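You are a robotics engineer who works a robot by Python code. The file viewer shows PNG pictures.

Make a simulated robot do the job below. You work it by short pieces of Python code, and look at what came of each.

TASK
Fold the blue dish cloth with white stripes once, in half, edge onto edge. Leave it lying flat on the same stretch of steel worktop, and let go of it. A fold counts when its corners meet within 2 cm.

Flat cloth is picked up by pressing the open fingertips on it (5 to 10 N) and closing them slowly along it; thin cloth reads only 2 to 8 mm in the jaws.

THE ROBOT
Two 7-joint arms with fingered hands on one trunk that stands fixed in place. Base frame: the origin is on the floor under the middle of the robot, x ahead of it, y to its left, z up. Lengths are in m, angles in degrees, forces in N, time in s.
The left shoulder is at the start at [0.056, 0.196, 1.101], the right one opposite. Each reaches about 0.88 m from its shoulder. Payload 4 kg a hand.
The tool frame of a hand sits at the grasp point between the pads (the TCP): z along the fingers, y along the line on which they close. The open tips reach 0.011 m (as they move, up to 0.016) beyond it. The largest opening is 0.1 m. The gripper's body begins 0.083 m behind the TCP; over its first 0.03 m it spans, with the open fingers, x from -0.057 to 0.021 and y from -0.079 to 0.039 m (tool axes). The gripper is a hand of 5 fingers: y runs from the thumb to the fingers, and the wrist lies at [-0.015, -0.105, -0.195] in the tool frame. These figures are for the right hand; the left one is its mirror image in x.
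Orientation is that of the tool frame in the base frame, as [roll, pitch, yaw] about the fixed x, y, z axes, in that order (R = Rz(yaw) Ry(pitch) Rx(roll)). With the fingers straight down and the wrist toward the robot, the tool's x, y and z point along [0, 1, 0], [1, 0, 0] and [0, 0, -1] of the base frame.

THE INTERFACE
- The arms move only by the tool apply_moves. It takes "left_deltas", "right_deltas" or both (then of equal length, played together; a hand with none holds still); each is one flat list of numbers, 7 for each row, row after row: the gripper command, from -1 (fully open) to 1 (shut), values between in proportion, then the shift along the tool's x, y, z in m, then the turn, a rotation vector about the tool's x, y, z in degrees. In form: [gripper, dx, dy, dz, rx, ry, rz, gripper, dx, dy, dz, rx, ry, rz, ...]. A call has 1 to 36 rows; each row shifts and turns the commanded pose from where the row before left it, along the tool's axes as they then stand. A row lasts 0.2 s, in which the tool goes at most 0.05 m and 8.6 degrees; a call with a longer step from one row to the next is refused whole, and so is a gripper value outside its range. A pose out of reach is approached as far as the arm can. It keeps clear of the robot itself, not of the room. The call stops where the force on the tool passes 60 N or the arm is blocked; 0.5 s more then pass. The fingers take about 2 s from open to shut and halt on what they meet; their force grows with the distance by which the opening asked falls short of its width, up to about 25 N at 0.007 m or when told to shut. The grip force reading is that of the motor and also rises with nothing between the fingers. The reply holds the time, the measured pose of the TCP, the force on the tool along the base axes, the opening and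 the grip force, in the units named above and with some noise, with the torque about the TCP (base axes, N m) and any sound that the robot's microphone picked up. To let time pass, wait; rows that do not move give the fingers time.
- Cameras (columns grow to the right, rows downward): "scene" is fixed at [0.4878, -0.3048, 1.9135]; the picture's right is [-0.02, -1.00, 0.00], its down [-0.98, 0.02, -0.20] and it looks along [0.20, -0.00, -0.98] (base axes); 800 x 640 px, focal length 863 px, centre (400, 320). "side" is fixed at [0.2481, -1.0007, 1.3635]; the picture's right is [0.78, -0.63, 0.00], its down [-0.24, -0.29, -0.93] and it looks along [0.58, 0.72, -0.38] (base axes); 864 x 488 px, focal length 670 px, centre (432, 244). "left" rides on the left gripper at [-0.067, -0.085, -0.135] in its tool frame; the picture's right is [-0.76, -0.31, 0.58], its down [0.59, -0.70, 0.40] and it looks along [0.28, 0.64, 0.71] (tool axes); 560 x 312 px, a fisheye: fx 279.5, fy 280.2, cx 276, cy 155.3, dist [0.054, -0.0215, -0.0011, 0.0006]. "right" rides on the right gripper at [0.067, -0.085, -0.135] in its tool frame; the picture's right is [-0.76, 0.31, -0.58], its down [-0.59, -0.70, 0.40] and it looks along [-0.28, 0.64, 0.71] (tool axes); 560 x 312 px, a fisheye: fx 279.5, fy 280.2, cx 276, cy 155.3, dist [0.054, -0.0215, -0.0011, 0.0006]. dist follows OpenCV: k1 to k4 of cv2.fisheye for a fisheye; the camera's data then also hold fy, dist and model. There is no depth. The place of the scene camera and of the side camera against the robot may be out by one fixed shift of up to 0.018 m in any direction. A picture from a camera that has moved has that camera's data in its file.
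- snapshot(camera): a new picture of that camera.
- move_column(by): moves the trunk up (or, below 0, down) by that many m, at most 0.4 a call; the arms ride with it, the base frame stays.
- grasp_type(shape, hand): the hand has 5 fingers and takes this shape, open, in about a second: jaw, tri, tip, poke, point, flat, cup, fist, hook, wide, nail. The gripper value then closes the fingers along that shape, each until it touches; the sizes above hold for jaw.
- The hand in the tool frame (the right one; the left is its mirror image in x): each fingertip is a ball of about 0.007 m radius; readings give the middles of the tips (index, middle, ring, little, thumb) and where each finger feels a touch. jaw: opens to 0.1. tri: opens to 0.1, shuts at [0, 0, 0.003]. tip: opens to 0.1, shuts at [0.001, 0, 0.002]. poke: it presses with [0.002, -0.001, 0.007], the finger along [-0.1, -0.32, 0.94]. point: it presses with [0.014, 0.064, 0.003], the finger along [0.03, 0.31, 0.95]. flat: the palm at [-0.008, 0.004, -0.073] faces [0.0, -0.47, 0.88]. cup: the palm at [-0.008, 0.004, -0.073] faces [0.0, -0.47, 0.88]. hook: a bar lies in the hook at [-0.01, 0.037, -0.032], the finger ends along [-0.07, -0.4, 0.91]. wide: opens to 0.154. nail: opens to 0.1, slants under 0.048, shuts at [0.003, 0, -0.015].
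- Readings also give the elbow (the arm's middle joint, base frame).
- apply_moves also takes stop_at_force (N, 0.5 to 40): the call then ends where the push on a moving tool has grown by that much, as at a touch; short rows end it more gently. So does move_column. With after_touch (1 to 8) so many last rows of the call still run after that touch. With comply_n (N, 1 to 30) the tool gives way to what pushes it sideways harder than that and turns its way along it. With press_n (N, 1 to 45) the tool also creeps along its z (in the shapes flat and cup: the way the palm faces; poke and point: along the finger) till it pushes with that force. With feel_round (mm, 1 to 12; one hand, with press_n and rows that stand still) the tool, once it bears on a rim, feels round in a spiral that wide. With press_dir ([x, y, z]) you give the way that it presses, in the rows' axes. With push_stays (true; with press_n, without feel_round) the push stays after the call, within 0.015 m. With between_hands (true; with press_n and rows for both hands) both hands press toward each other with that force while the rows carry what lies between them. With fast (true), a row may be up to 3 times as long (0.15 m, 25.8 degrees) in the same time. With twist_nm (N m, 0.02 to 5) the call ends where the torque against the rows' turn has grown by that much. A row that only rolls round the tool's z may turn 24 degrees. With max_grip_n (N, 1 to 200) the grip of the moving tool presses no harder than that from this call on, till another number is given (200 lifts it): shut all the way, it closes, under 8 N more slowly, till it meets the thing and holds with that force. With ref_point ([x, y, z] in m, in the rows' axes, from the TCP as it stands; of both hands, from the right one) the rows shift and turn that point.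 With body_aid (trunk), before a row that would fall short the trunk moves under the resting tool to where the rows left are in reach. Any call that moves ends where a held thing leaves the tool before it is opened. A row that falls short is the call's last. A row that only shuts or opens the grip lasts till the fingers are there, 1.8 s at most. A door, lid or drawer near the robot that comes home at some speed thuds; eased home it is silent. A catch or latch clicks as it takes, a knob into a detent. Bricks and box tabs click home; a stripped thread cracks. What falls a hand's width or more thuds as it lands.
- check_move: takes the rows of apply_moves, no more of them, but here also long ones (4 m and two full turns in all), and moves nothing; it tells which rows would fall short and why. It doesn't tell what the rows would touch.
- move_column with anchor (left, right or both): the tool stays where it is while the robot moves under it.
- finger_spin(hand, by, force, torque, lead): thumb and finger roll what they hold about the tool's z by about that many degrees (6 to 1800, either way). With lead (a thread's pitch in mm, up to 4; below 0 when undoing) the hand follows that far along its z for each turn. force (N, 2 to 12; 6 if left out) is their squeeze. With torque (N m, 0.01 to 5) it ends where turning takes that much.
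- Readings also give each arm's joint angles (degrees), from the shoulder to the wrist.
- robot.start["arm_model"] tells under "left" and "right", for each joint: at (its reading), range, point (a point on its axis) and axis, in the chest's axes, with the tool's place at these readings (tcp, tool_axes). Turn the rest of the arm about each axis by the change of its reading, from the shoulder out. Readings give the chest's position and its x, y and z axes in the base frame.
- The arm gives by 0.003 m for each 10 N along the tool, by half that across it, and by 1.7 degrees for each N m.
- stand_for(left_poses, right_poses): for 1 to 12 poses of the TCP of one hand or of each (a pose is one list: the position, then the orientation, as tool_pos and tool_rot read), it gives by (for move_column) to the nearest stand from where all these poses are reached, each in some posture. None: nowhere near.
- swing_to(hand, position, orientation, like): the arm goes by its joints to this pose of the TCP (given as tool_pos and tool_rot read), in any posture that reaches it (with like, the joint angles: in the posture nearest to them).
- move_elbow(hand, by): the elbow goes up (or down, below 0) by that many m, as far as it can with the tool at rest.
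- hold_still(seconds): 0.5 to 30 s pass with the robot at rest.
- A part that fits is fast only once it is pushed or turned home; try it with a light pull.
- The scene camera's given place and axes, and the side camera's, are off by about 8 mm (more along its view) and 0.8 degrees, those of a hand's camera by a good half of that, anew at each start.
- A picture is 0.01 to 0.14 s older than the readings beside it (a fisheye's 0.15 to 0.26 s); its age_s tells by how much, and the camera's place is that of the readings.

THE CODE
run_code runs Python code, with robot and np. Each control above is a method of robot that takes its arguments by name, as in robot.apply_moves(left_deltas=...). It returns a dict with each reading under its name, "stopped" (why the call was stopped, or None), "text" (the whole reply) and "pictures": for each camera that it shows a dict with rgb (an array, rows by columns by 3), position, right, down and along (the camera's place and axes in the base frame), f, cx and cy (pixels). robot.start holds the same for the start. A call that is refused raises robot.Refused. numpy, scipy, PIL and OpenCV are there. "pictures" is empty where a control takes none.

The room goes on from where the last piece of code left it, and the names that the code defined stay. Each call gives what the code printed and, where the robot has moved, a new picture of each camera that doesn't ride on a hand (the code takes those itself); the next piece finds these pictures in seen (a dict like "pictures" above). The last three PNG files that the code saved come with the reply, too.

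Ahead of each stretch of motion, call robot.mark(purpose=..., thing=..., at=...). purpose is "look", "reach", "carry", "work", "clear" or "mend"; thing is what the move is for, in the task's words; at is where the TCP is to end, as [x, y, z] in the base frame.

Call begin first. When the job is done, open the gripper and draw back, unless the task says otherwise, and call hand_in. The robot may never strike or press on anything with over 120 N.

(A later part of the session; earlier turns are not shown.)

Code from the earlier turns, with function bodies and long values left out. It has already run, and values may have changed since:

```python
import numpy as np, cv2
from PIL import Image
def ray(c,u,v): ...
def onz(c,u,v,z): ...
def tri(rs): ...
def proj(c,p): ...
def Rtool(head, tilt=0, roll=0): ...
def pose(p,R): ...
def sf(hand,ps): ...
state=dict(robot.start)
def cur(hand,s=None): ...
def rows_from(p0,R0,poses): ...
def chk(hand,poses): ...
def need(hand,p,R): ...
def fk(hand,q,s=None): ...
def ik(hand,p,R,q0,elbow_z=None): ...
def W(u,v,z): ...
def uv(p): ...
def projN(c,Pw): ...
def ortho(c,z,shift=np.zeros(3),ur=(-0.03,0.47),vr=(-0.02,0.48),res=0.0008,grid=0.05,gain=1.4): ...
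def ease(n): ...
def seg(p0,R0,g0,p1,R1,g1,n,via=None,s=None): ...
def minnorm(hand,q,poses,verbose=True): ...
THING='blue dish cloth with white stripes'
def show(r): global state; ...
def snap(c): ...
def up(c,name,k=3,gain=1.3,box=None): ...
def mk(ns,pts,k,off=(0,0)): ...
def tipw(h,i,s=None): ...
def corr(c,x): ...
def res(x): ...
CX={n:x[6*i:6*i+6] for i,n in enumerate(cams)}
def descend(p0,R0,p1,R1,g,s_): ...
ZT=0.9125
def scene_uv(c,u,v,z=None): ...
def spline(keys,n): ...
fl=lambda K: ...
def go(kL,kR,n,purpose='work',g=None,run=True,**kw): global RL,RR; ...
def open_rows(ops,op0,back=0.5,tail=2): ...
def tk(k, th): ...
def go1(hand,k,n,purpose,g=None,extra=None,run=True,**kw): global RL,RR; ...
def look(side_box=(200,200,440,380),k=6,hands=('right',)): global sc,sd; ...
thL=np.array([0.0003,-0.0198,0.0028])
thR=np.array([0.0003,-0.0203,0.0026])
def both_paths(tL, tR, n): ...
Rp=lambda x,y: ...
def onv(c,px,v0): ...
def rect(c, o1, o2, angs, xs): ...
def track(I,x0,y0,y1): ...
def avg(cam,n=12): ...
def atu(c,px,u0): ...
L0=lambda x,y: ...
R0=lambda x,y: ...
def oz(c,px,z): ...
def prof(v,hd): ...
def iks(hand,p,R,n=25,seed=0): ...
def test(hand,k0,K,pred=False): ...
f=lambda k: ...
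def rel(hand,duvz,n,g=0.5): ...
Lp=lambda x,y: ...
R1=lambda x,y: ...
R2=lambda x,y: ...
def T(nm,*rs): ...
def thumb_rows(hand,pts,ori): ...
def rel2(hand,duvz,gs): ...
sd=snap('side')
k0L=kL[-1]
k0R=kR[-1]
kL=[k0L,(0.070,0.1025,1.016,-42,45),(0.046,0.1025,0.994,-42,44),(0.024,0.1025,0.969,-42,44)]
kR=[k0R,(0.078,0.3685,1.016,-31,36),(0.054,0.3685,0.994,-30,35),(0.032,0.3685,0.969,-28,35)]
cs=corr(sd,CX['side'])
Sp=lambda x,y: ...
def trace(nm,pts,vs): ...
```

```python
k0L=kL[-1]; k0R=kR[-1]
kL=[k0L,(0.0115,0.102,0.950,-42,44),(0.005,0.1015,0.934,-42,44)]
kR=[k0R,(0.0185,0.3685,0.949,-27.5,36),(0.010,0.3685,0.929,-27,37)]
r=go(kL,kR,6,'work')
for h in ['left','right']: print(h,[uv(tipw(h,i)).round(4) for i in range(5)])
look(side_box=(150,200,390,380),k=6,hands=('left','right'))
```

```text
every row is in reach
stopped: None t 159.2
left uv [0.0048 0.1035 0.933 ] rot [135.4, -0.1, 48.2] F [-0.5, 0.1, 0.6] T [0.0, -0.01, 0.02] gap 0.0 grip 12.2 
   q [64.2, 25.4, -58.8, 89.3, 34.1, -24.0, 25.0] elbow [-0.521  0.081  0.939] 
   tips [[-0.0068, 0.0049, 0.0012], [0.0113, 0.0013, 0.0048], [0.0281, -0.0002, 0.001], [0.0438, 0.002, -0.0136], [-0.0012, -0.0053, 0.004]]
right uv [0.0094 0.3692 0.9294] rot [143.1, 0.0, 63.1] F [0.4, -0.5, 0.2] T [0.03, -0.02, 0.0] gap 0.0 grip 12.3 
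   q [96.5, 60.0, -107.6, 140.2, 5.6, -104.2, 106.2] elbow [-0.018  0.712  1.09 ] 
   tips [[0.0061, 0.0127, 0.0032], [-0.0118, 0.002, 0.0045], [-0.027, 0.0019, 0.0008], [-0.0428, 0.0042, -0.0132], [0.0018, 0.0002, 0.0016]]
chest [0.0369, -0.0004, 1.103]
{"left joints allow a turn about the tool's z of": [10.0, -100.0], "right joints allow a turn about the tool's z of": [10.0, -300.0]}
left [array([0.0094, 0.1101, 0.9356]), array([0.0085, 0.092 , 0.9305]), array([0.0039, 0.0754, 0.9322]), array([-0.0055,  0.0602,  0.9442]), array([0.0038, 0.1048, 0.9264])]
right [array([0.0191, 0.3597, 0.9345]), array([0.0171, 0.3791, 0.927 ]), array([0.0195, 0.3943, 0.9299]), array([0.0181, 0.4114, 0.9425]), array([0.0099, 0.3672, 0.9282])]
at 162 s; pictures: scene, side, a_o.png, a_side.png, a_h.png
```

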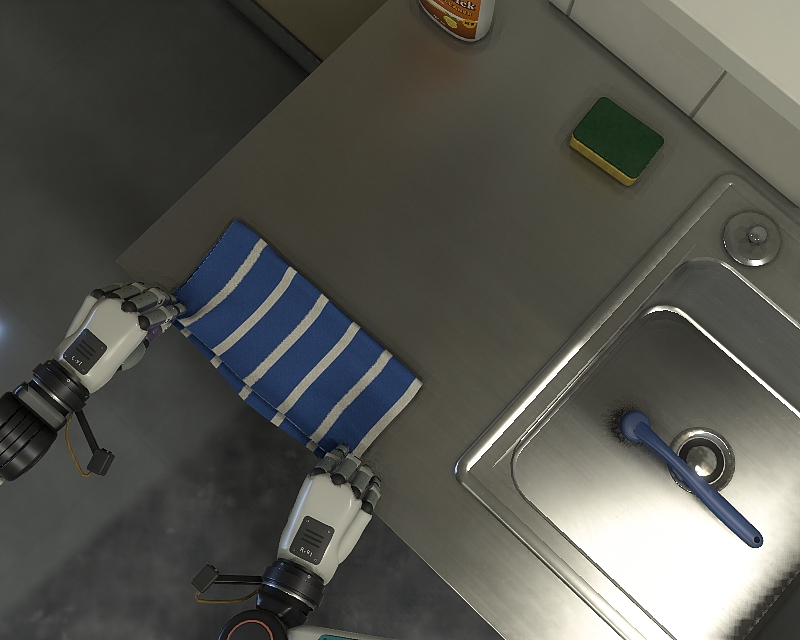

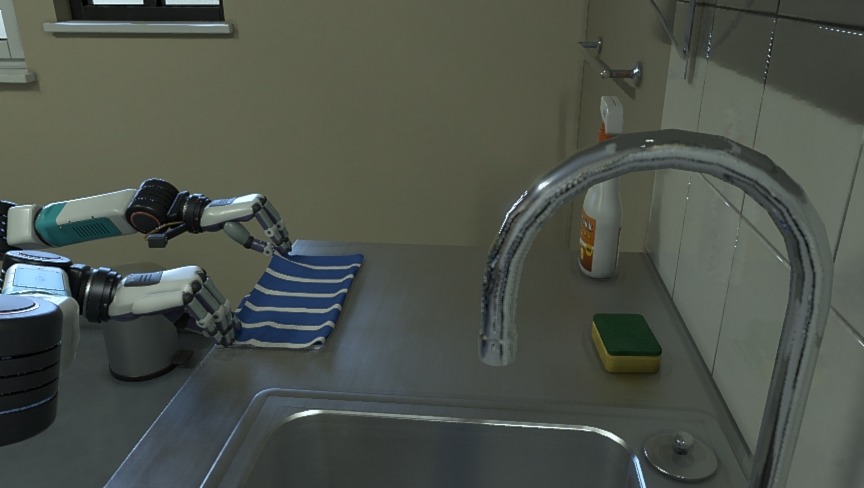

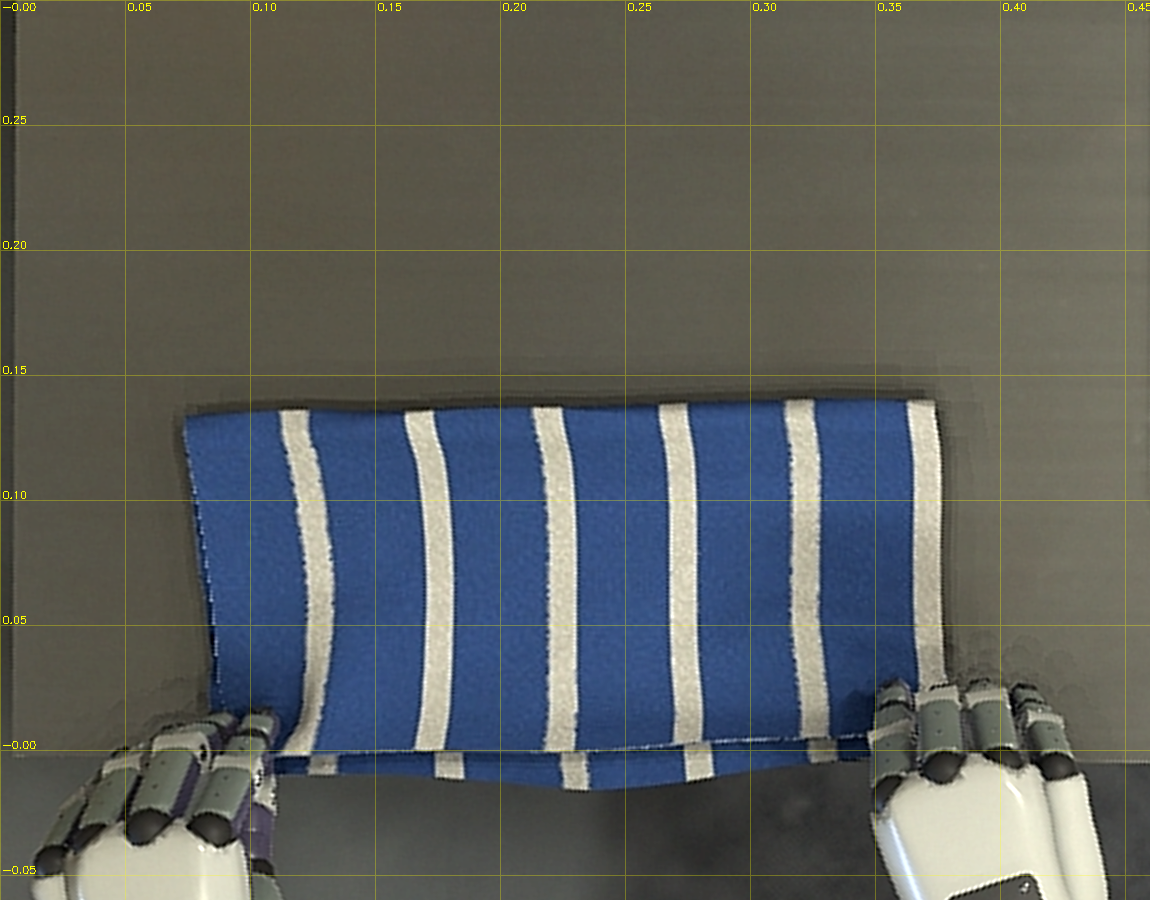

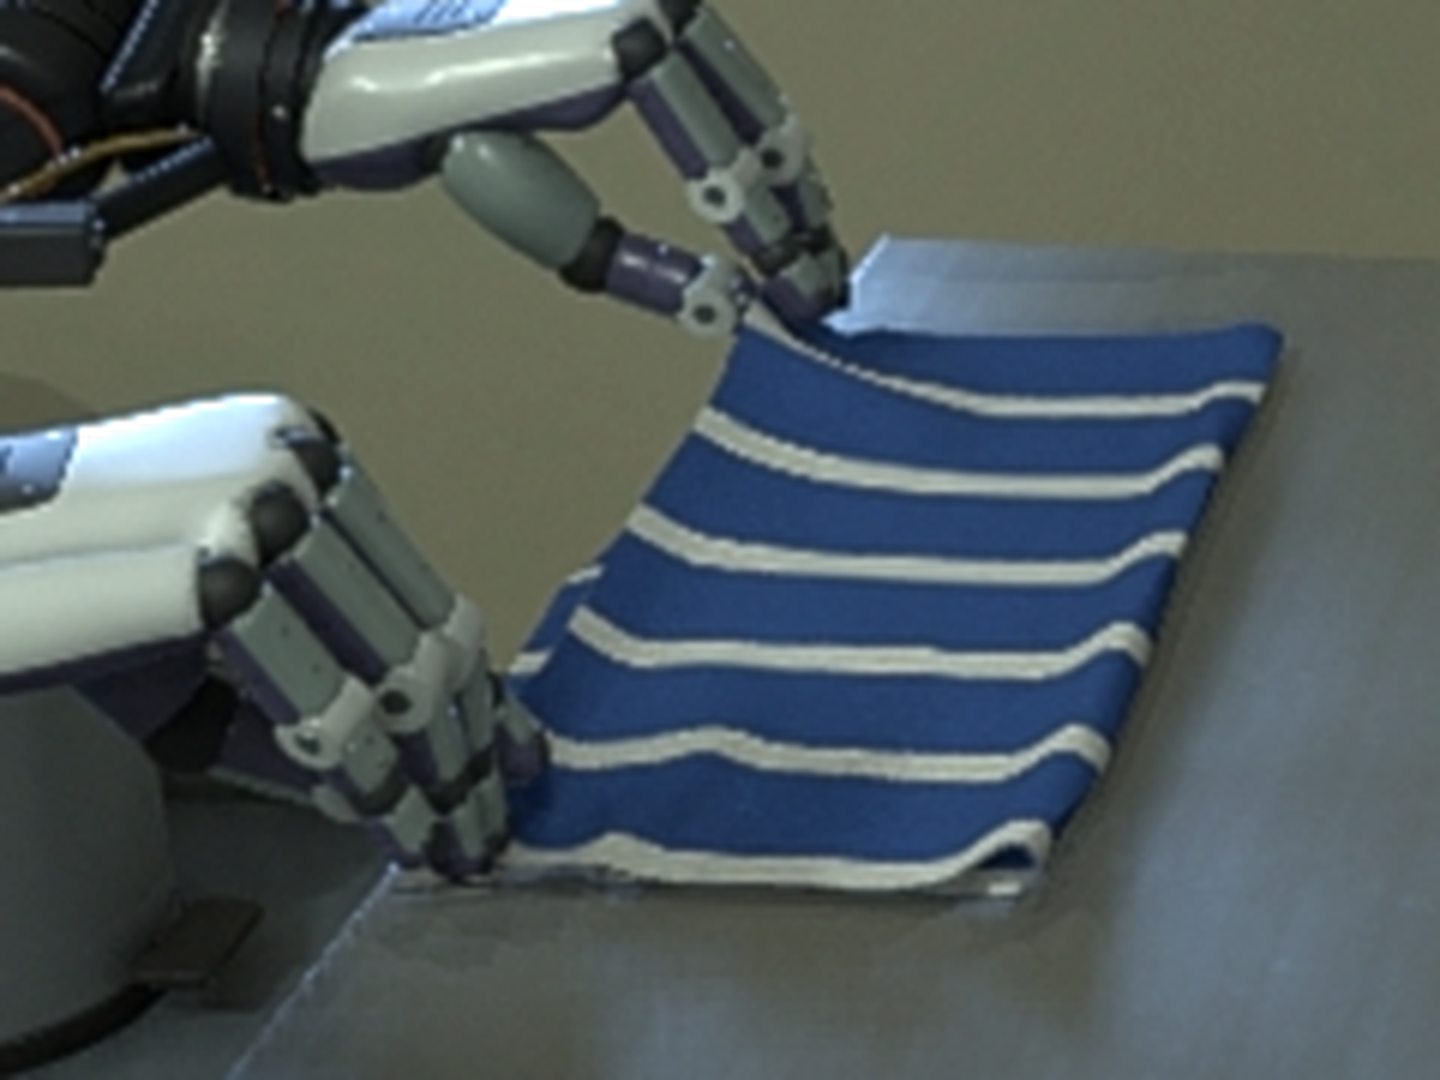

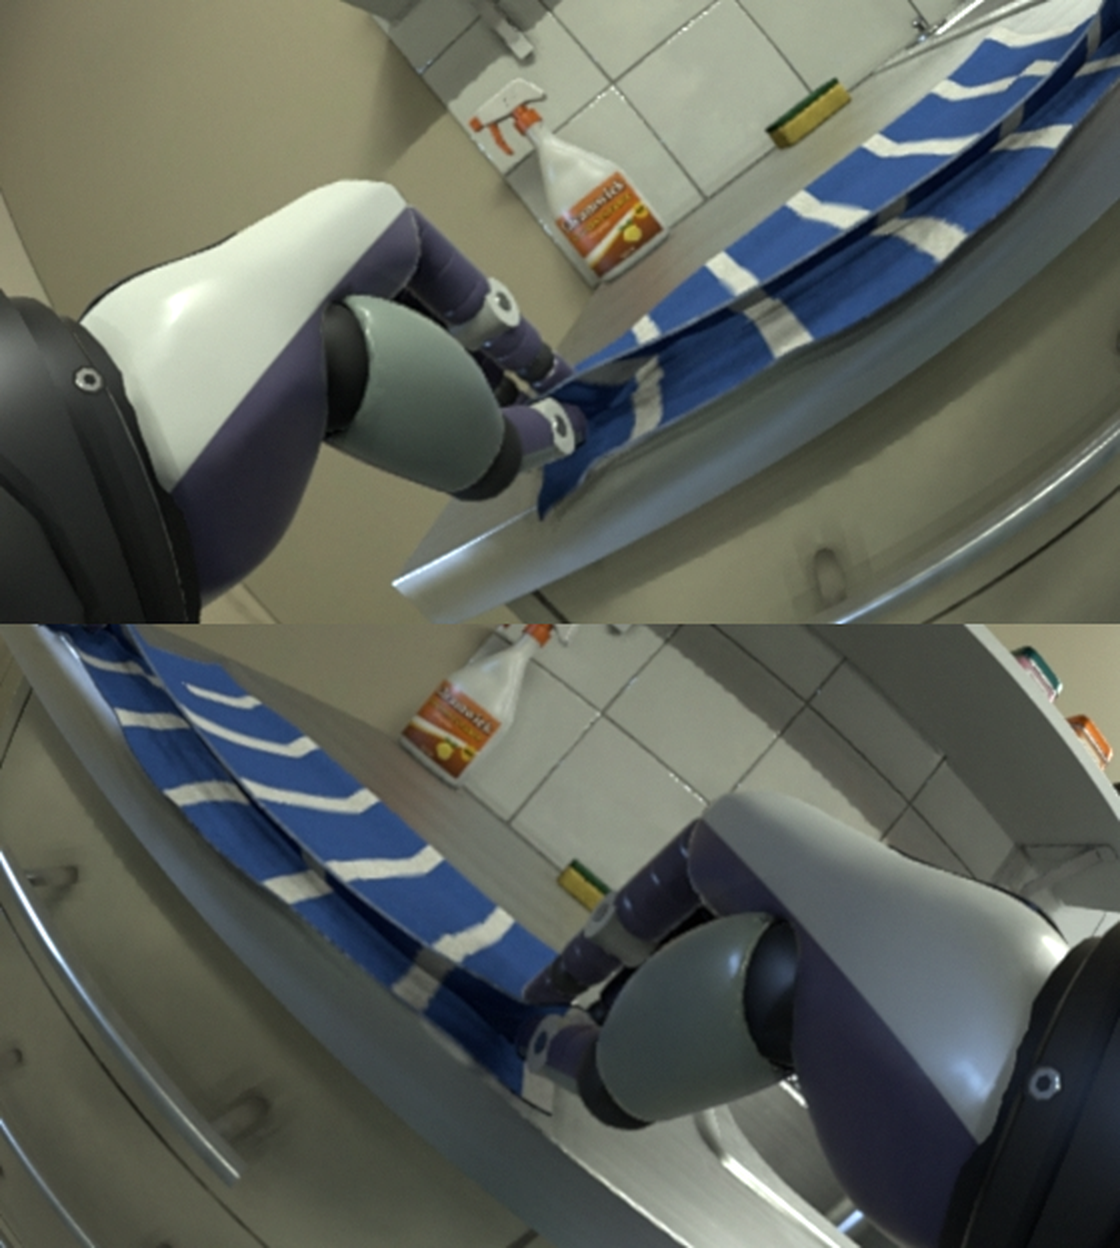

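```python
TL=[(0.0015,0.1045,0.9262,0.8),(0.0015,0.1045,0.9262,0.79),(-0.003,0.1045,0.9255,0.64),(-0.011,0.1045,0.925,0.52),(-0.021,0.1045,0.925,0.5),(-0.030,0.1045,0.927,0.5),(-0.034,0.1045,0.931,0.5)]
TR=[(0.0035,0.3695,0.9265,0.8),(0.0035,0.3695,0.9265,0.79),(-0.001,0.3695,0.926,0.64),(-0.008,0.369,0.9255,0.52),(-0.016,0.368,0.925,0.5),(-0.023,0.366,0.9255,0.5),(-0.026,0.364,0.928,0.5)]
dl,PL=thumb_rows('left',TL,(-42,44)); dr,PR=thumb_rows('right',TR,(-27,37))
t=robot.check_move(left_deltas=dl,right_deltas=dr)['text']; print(t.split('\n')[0])
minnorm('right',state['right_joint angles'],PR[::2]);
if 'every row is in reach' in t:
    robot.mark(purpose='clear',thing=THING,at=[float(x) for x in PL[-1][1]])
    r=robot.apply_moves(left_deltas=dl,right_deltas=dr); show(r)
    for h in ['left','right']: print(h,[uv(tipw(h,i)).round(4) for i in range(5)])
    look(side_box=(150,200,390,380),k=6,hands=('left','right'))
```

```text
every row is in reach
[0.011 0.367 0.936] [  97.   60. -107.  140.    7. -104.  106.] elbow [-0.018  0.711  1.093] err 0.0
[0.01  0.366 0.938] [  97.   60. -107.  140.    7. -105.  106.] elbow [-0.017  0.709  1.094] err 0.0
[-0.003  0.364  0.939] [  97.   58. -106.  141.    8. -108.  106.] elbow [-0.016  0.698  1.093] err 0.0
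[-0.013  0.36   0.942] [  97.   56. -106.  142.    9. -110.  107.] elbow [-0.014  0.687  1.093] err 0.0
stopped: None t 166.0
left uv [-0.0214  0.1035  0.9449] rot [135.4, 0.0, 48.1] F [-0.3, -0.2, -1.1] T [0.01, 0.03, 0.01] gap 0.0219 grip 0.0 
   q [63.1, 29.2, -57.2, 95.3, 34.3, -26.5, 26.1] elbow [-0.543  0.077  0.94 ] 
   tips [[-0.0065, 0.0195, 0.0038], [0.0112, 0.0195, 0.004], [0.0285, 0.0204, 0.0], [0.0434, 0.0216, -0.0107], [-0.0002, -0.0197, 0.0037]]
right uv [-0.0117  0.3592  0.9394] rot [143.1, 0.0, 63.0] F [0.9, 0.3, -0.3] T [-0.03, -0.04, -0.05] gap 0.0212 grip 0.0 
   q [96.3, 56.2, -105.0, 141.8, 8.2, -109.6, 106.2] elbow [-0.015  0.686  1.094] 
   tips [[0.0061, 0.0183, 0.0031], [-0.0118, 0.0207, 0.0033], [-0.0271, 0.0201, 0.0015], [-0.0423, 0.0214, -0.0109], [0.0003, -0.0207, 0.0034]]
chest [0.0369, -0.0003, 1.103]
{"left joints allow a turn about the tool's z of": [10.0, -150.0], "right joints allow a turn about the tool's z of": [10.0, -10.0]}
left [array([-0.0046,  0.1092,  0.9559]), array([-0.0053,  0.0915,  0.9557]), array([-0.0083,  0.0743,  0.9592]), array([-0.0156,  0.0598,  0.9677]), array([-0.0328,  0.1042,  0.9284])]
right [array([0.0022, 0.3484, 0.9479]), array([0.0096, 0.3649, 0.9492]), array([0.0127, 0.3799, 0.9503]), array([0.0112, 0.3964, 0.961 ]), array([-0.0256,  0.3634,  0.9243])]
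at 166 s; pictures: scene, side, a_o.png, a_side.png, a_h.png
```

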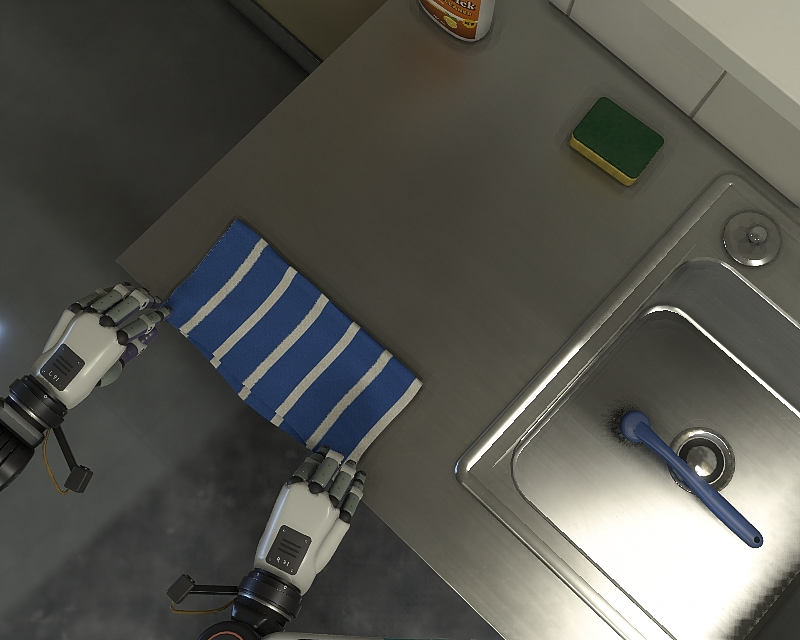

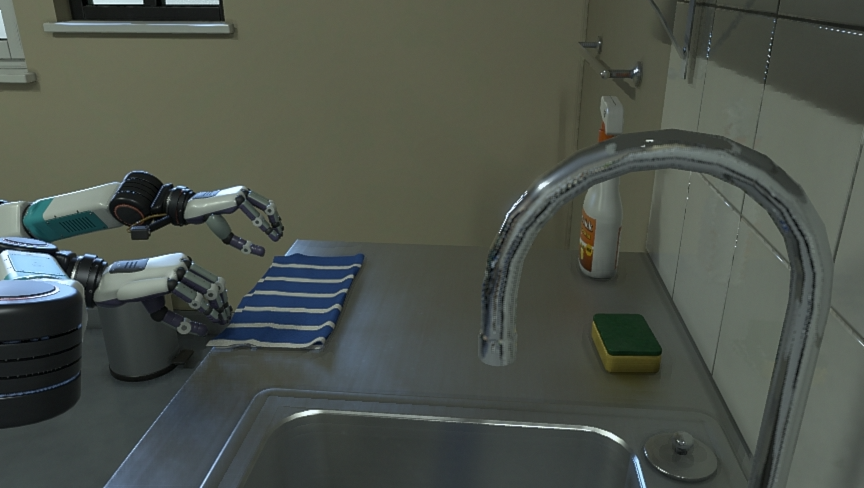

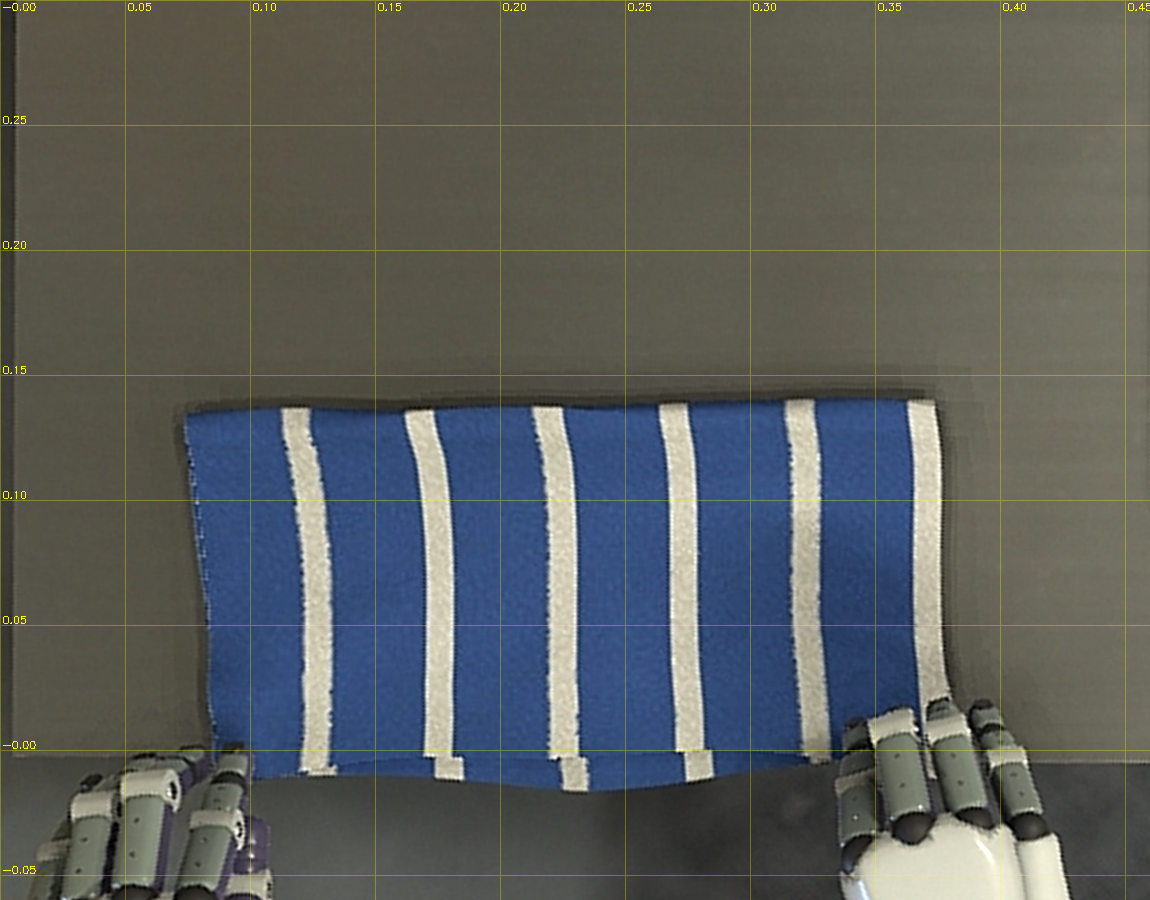

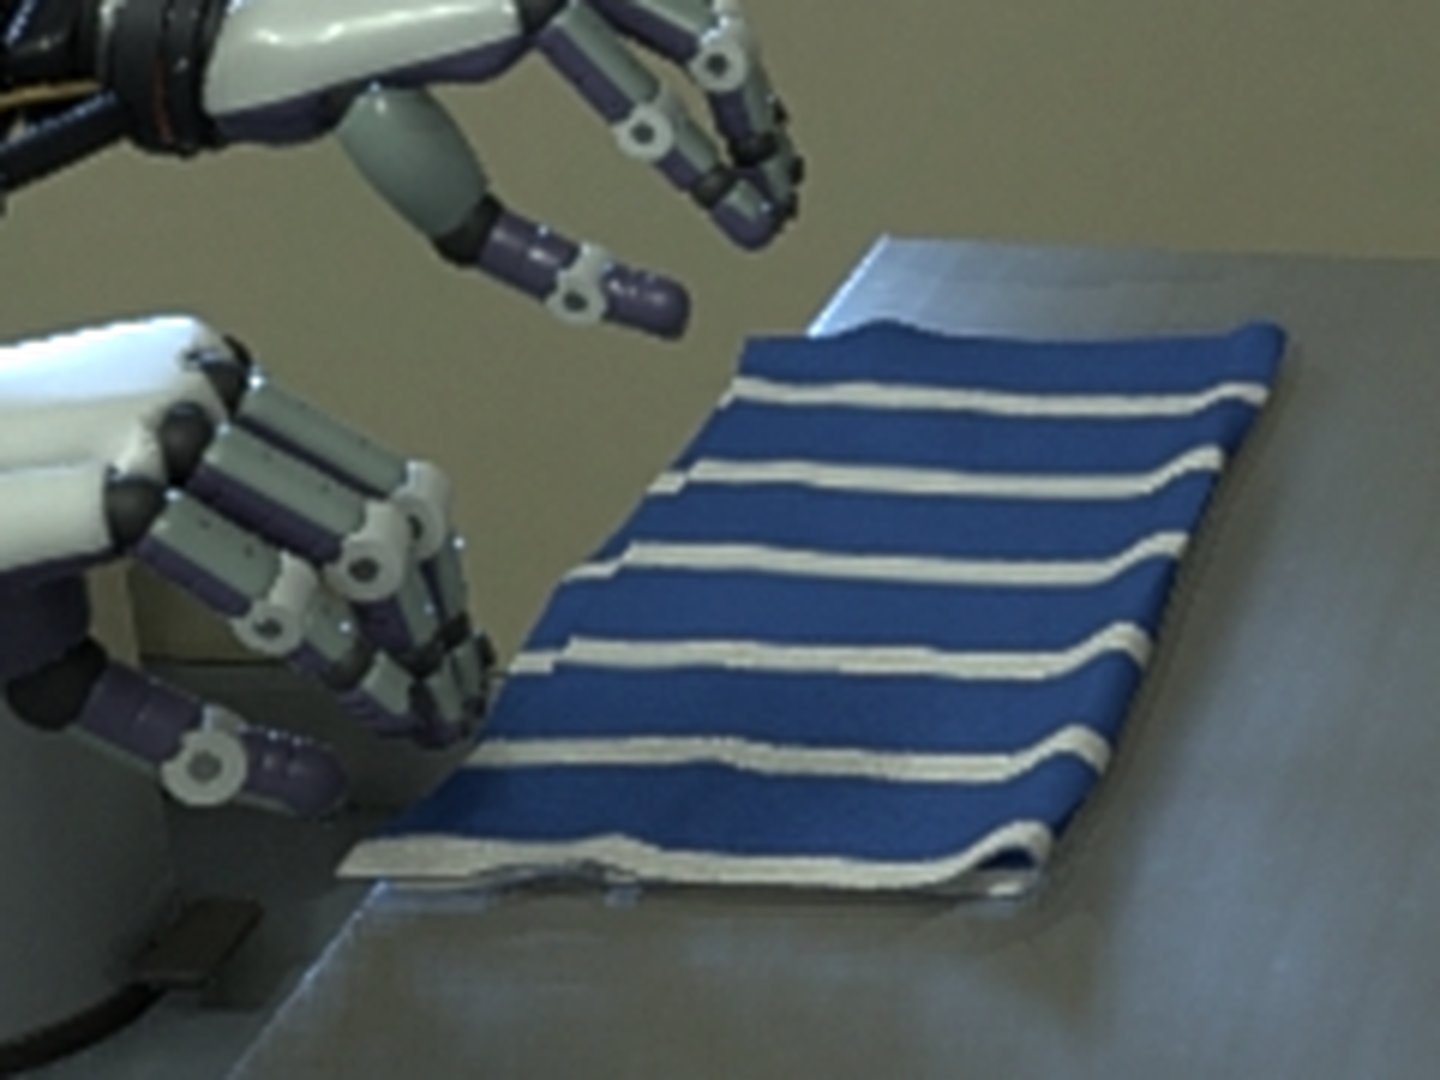

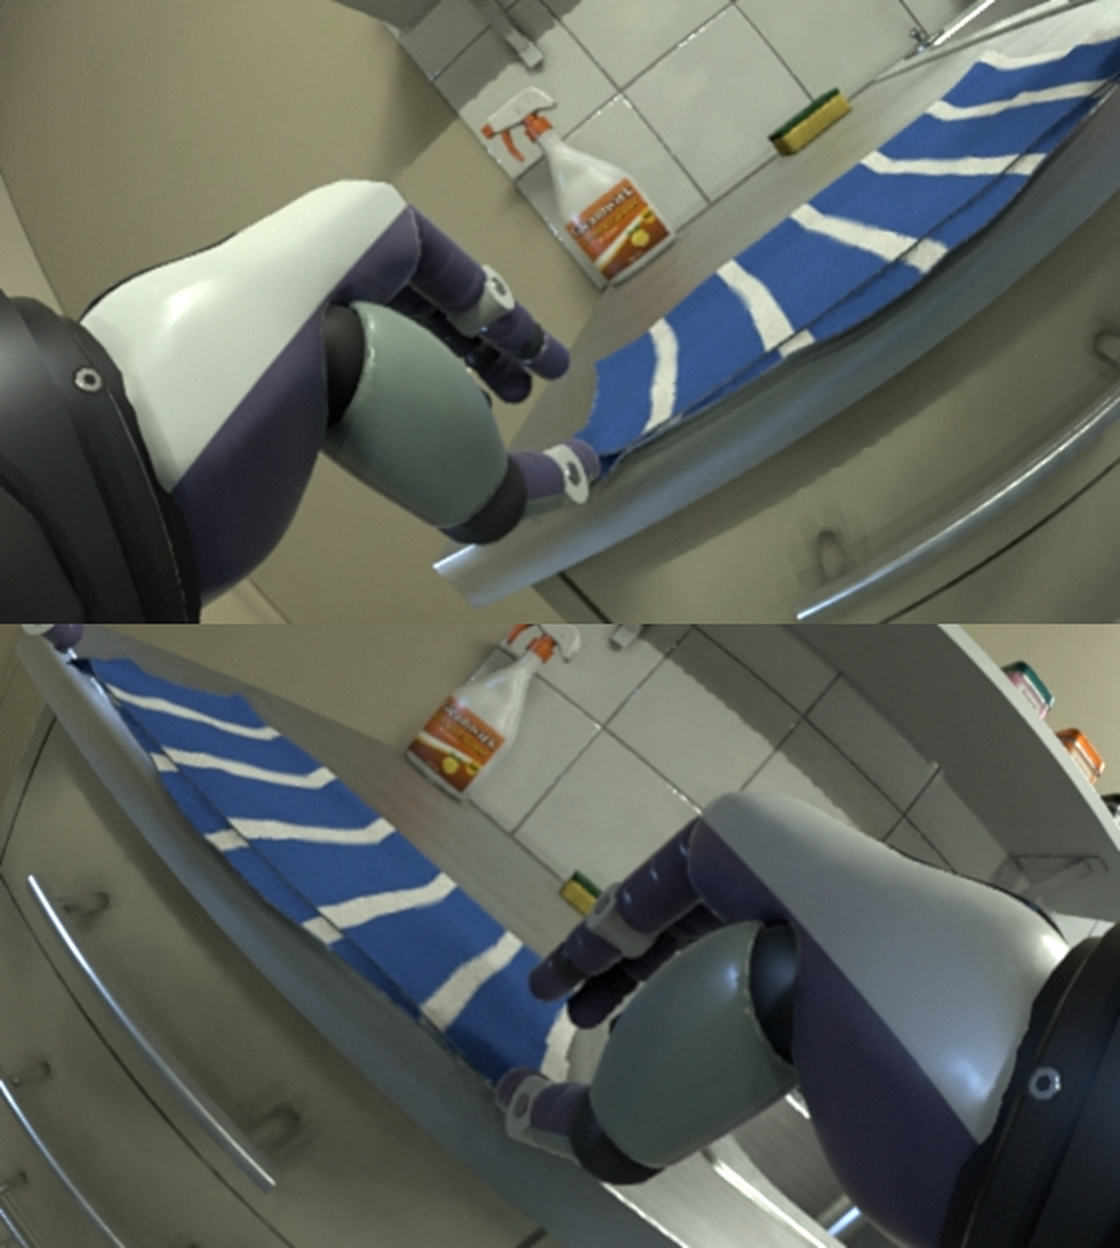

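```python
cs=corr(sd,CX['side']); print('top right corner',oz(cs,(150+335/6,200+875/6),0.915),'top left corner',oz(cs,(150+745/6,200+340/6),0.916))
k0L=(*uv(cur('left')[0]),-42,44); k0R=(*uv(cur('right')[0]),-27,37)
aL=(0.068,0.113,0.9225,-40,27); aR=(0.072,0.348,0.9225,-34,25)
eL=(0.164,0.113,0.919,-39,38); eR=(0.164,0.348,0.9195,-37,27)
tLk=tk(aL,thL); tRk=tk(aR,thR)
kL=[k0L,(0.0,0.105,0.955,-42,40),(0.06,0.110,0.953,-41,31),(tLk[0]-0.003,tLk[1],tLk[2]+0.009,-40,28),tLk]
kR=[k0R,(0.008,0.356,0.953,-28,34),(0.065,0.348,0.952,-32,28),(tRk[0]-0.003,tRk[1],tRk[2]+0.009,-34,26),tRk]
r=go(kL,kR,9,'reach',g=[0.5]*9,max_grip_n=200)
th0=[uv(tipw(h,4)) for h in ('left','right')]; print(np.round(th0,4))
kL2,kR2,PL,PR=both_paths([(aL[0],aL[1],0.920,*aL[3:]),eL],[(aR[0],aR[1],0.920,*aR[3:]),eR],16)
f=lambda k:(0.5,W(*k[:3]),Rtool(*k[3:]))
PL=[f(kL2[0])]*4+PL; PR=[f(kR2[0])]*4+PR
dl=rows_from(W(*tLk[:3]),Rtool(*tLk[3:]),PL); dr=rows_from(W(*tRk[:3]),Rtool(*tRk[3:]),PR)
t=robot.check_move(left_deltas=dl,right_deltas=dr)['text']; print(t.split('\n')[0])
if r and r['stopped'] is None and 'every row is in reach' in t:
    robot.mark(purpose='carry',thing=THING,at=[float(x) for x in PL[-1][1]])
    r=robot.apply_moves(left_deltas=dl,right_deltas=dr,press_n=7); show(r); RL,RR=PL[-1][2],PR[-1][2]
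    for h in ['left','right']: print(h,[uv(tipw(h,i)).round(4) for i in range(5)])
    look(side_box=(220,200,460,380),hands=('left','right'))
```

```text
top right corner [-0.0115  0.3835  0.915 ] top left corner [-0.0142  0.0955  0.916 ]
every row is in reach
stopped: None t 168.3
left uv [0.0844 0.1123 0.9373] rot [152.6, 0.0, 49.9] F [0.2, -0.2, 0.5] T [0.05, 0.03, -0.01] gap 0.022 grip 0.1 
   q [81.1, 9.6, -67.6, 64.3, 52.7, -36.8, 15.7] elbow [-0.417  0.112  1.017] 
   tips [[-0.0065, 0.0195, 0.0038], [0.0112, 0.0195, 0.004], [0.0285, 0.0204, 0.0], [0.0434, 0.0216, -0.0107], [-0.0002, -0.0197, 0.0037]]
right uv [0.0911 0.3454 0.933 ] rot [154.7, 0.0, 56.0] F [0.8, -0.1, 0.0] T [0.03, -0.01, 0.0] gap 0.0213 grip 0.0 
   q [101.1, 58.4, -101.2, 121.5, 26.3, -92.6, 100.1] elbow [-0.015  0.703  1.111] 
   tips [[0.0061, 0.0183, 0.0031], [-0.0118, 0.0207, 0.0033], [-0.0271, 0.0201, 0.0015], [-0.0423, 0.0214, -0.0109], [0.0003, -0.0207, 0.0034]]
chest [0.0373, -0.0005, 1.1029]
{"left joints allow a turn about the tool's z of": [10.0, -100.0], "right joints allow a turn about the tool's z of": [80.0, -260.0]}
[[0.0687 0.1138 0.9249]
 [0.0741 0.3482 0.9211]]
every row is in reach
stopped: None t 172.8
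left uv [0.1791 0.1128 0.9332] rot [141.7, 0.0, 51.2] F [-0.6, -0.4, 1.0] T [-0.03, 0.03, 0.01] gap 0.0224 grip 0.0 
   q [84.8, -16.1, -54.2, 15.3, 88.4, -16.6, -40.4] elbow [-0.32   0.227  1.047] 
   tips [[-0.0065, 0.0195, 0.0038], [0.0112, 0.0195, 0.004], [0.0285, 0.0204, 0.0], [0.0434, 0.0216, -0.0107], [-0.0001, -0.0181, 0.0017]]
right uv [0.184  0.3462 0.9313] rot [152.8, -0.2, 53.1] F [-0.6, 0.3, 2.9] T [0.05, 0.05, 0.01] gap 0.0222 grip 0.1 
   q [98.6, 58.3, -99.5, 105.5, 23.6, -81.2, 94.9] elbow [-0.017  0.7    1.102] 
   tips [[0.0061, 0.0183, 0.0031], [-0.0118, 0.0207, 0.0033], [-0.0271, 0.0201, 0.0015], [-0.0423, 0.0214, -0.0109], [0.0004, -0.0186, 0.0031]]
chest [0.0365, -0.0003, 1.103]
{"left joints allow a turn about the tool's z of": [0.0, 0.0], "right joints allow a turn about the tool's z of": [100.0, -230.0]}
left [array([0.1974, 0.1175, 0.9423]), array([0.1957, 0.0999, 0.9421]), array([0.1922, 0.0828, 0.9458]), array([0.185 , 0.0686, 0.955 ]), array([0.1661, 0.1142, 0.9206])]
right [array([0.2007, 0.3378, 0.9369]), array([0.2053, 0.3552, 0.9378]), array([0.206 , 0.3706, 0.9391]), array([0.2036, 0.3863, 0.9506]), array([0.1689, 0.3478, 0.92  ])]
at 173 s; pictures: scene, side, a_o.png, a_side.png, a_h.png
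```

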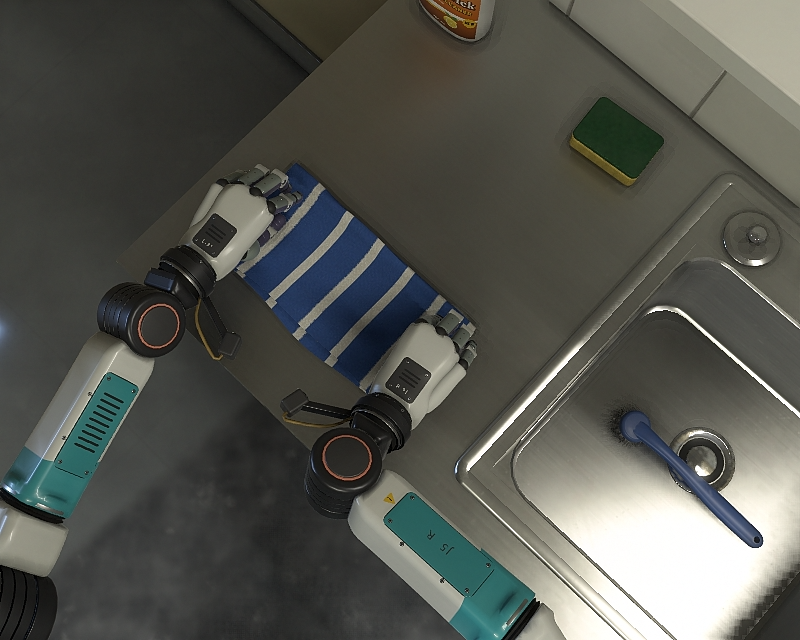

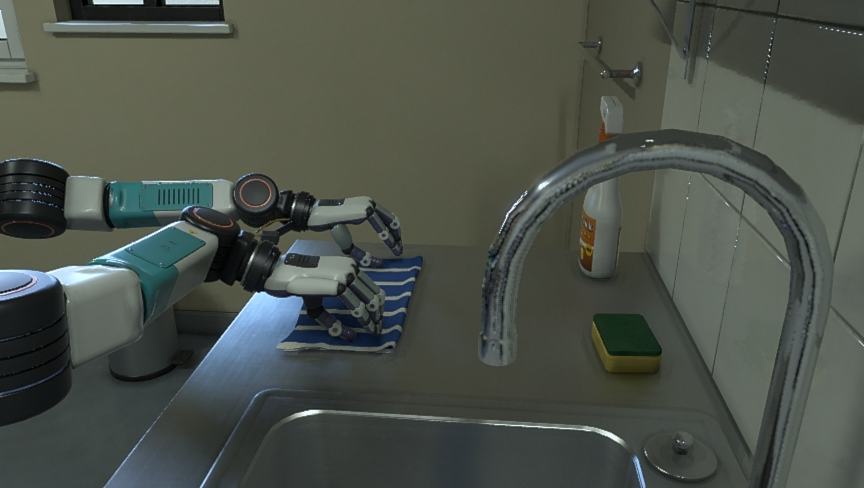

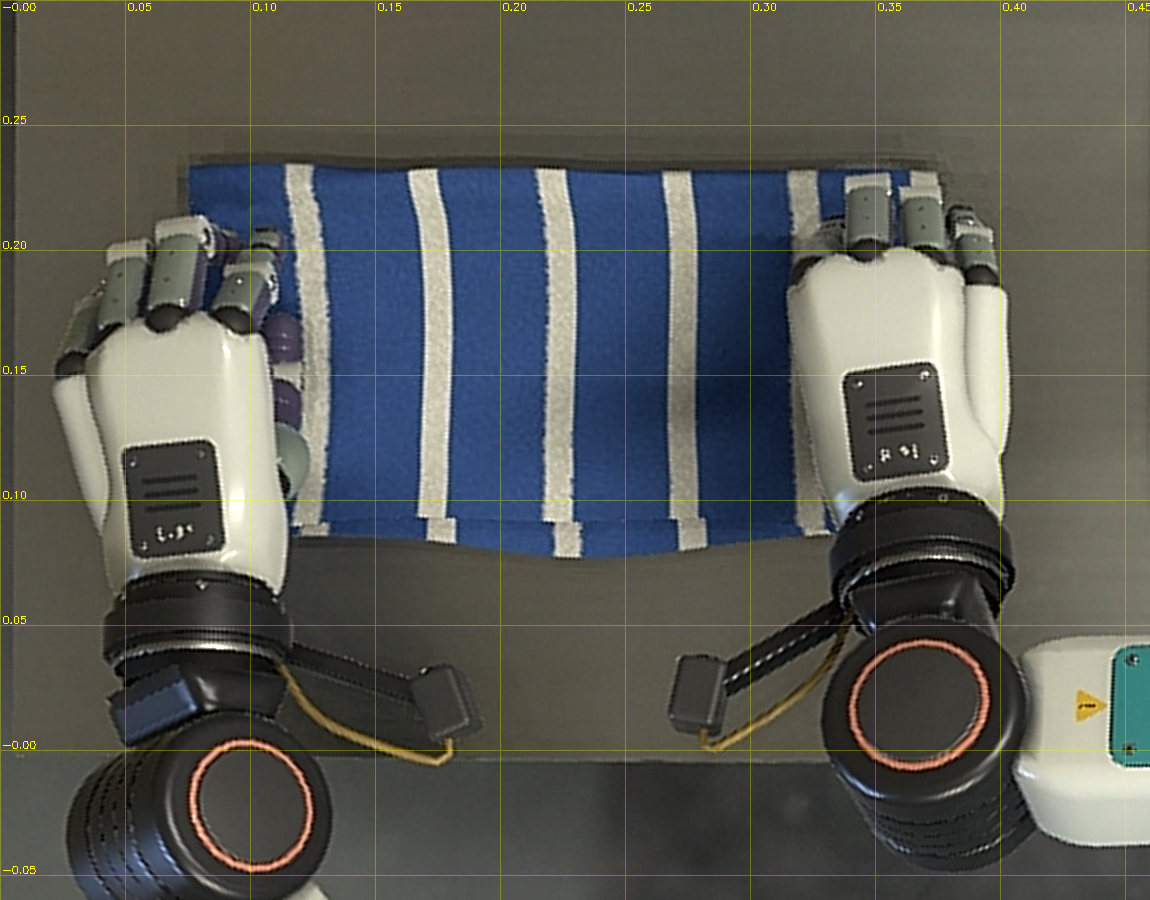

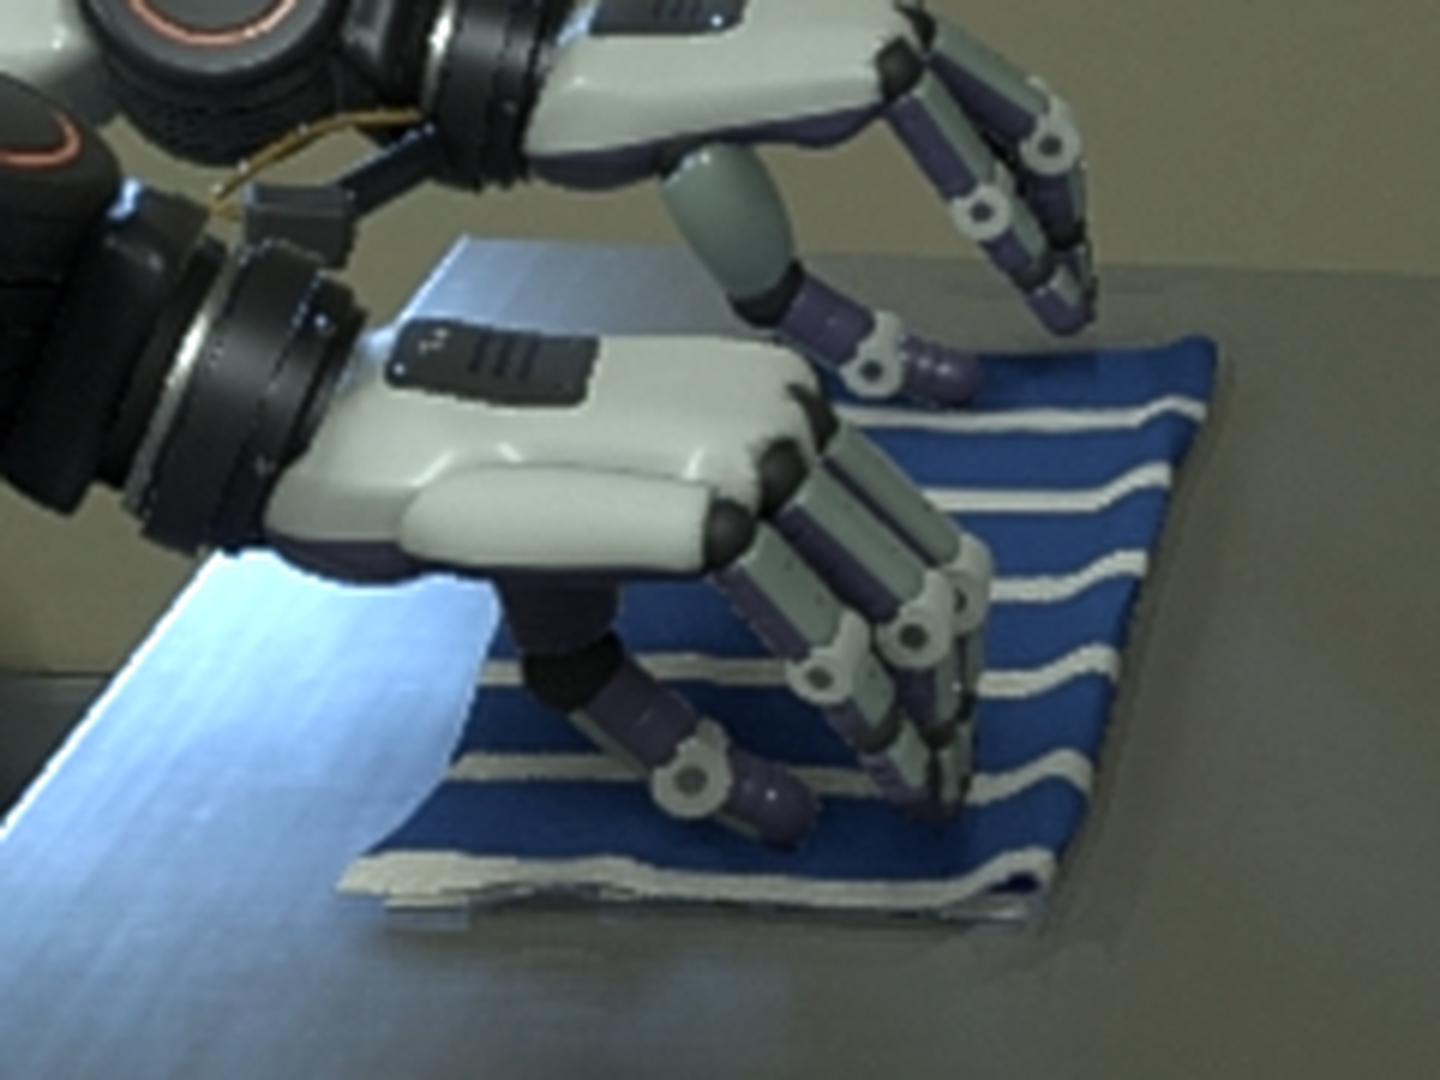

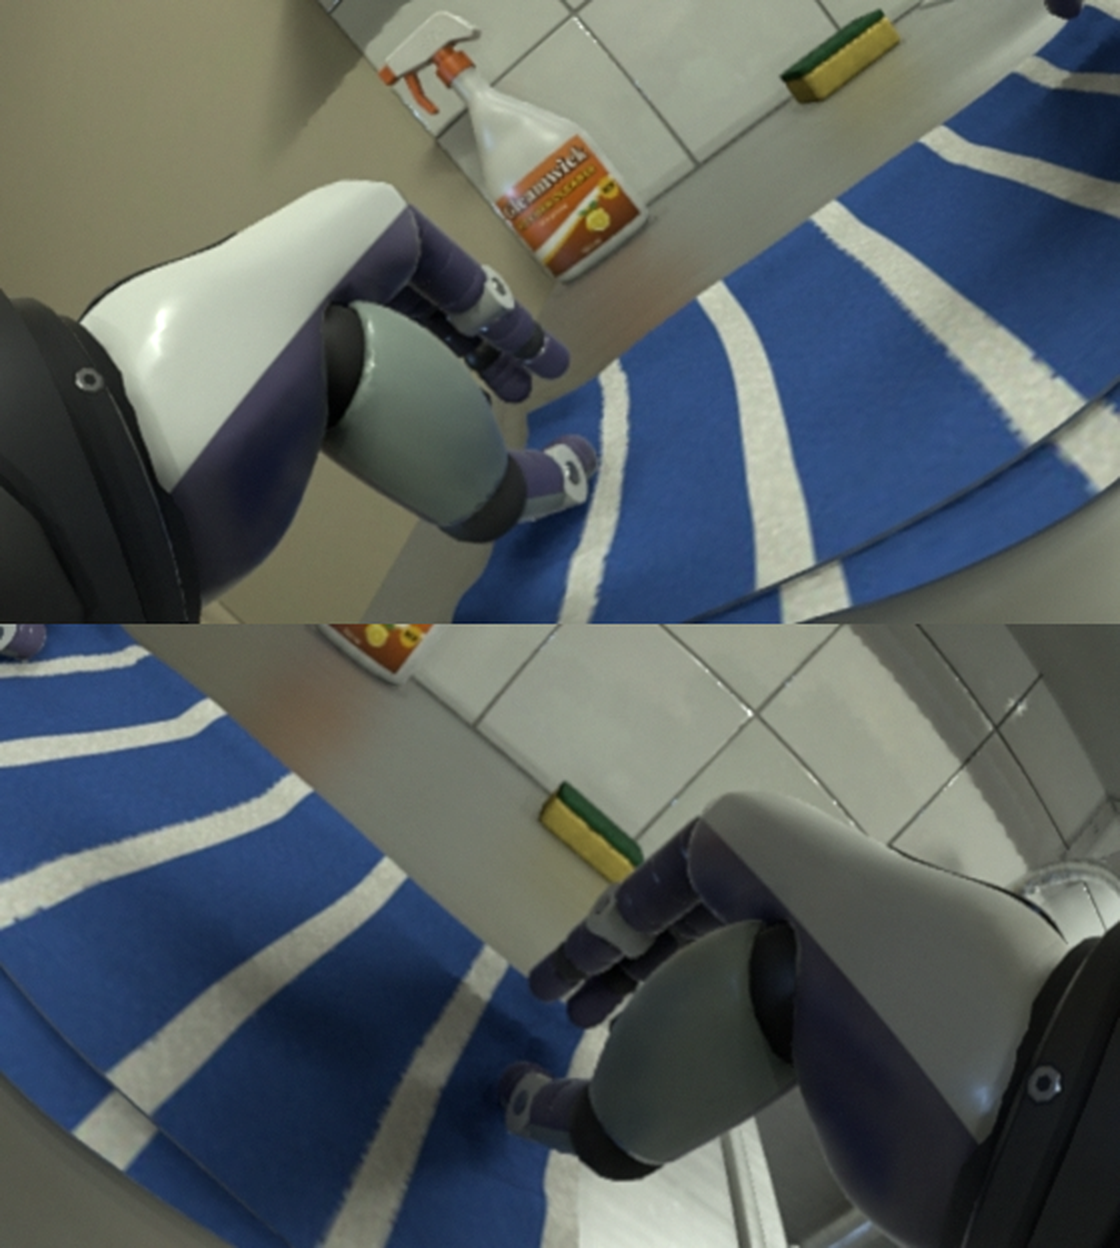

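```python
pL=uv(cur('left')[0]); pR=uv(cur('right')[0])
kL=[(*pL,-39,38),(pL[0]-0.002,pL[1],0.962,-39,37),(0.10,0.09,1.025,-39,24),(-0.01,0.06,1.06,-39,10)]
kR=[(*pR,-37,27),(pR[0]-0.002,pR[1]+0.001,0.962,-37,26),(0.10,0.40,1.025,-38,16),(0.0,0.45,1.065,-38,5)]
g=[0.5,0.5,0.5,0.45,0.3,0.1,-0.1,-0.3,-0.5,-0.7,-0.9,-1,-1,-1]
r=go(kL,kR,14,'clear',g=g)
sca=avg('scene',6); sda=avg('side',6)
cc=corr(sca,CX['scene'])
Image.fromarray(ortho(cc,ZT,ur=(0.04,0.28),vr=(0.03,0.43),res=0.0003,grid=0.05,gain=1.6)).save('a_o.png')
a=ortho(cc,ZT,ur=(0.06,0.14),vr=(0.06,0.14),res=0.000125,grid=0.01,gain=1.7)
b=ortho(cc,ZT,ur=(0.06,0.14),vr=(0.33,0.41),res=0.000125,grid=0.01,gain=1.7)
Image.fromarray(np.hstack([a,b])).save('a_c.png')
up(sda,'a_side.png',8,1.4,(265,240,440,370))
```

```text
every row is in reach
stopped: None t 176.1
left uv [-0.0118  0.0587  1.0552] rot [169.4, 0.4, 51.2] F [-0.6, 0.2, 0.8] T [-0.01, -0.02, 0.02] gap 0.0993 grip 0.0 
   q [104.3, 19.9, -80.5, 66.2, 84.5, -56.7, 9.7] elbow [-0.458  0.074  1.154] 
   tips [[-0.0053, 0.0536, -0.001], [0.01, 0.0559, 0.0037], [0.0283, 0.0556, 0.0015], [0.0426, 0.0521, -0.0201], [0.0003, -0.0568, 0.0027]]
right uv [-5.0000e-04  4.4940e-01  1.0621e+00] rot [175.0, 0.2, 52.1] F [-0.1, -0.1, 0.9] T [-0.01, -0.03, 0.03] gap 0.0992 grip 0.0 
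   q [115.8, 69.8, -81.4, 132.2, 69.4, -110.1, 90.0] elbow [-0.039  0.775  1.156] 
   tips [[0.0058, 0.0545, -0.0002], [-0.0113, 0.0558, 0.0041], [-0.0274, 0.0528, 0.0009], [-0.0431, 0.0516, -0.0201], [0.0005, -0.0575, 0.003]]
chest [0.0366, -0.0001, 1.1064]
{"left joints allow a turn about the tool's z of": [40.0, -100.0], "right joints allow a turn about the tool's z of": [90.0, -250.0]}
at 176 s; pictures: scene, side, a_o.png, a_c.png, a_side.png
```

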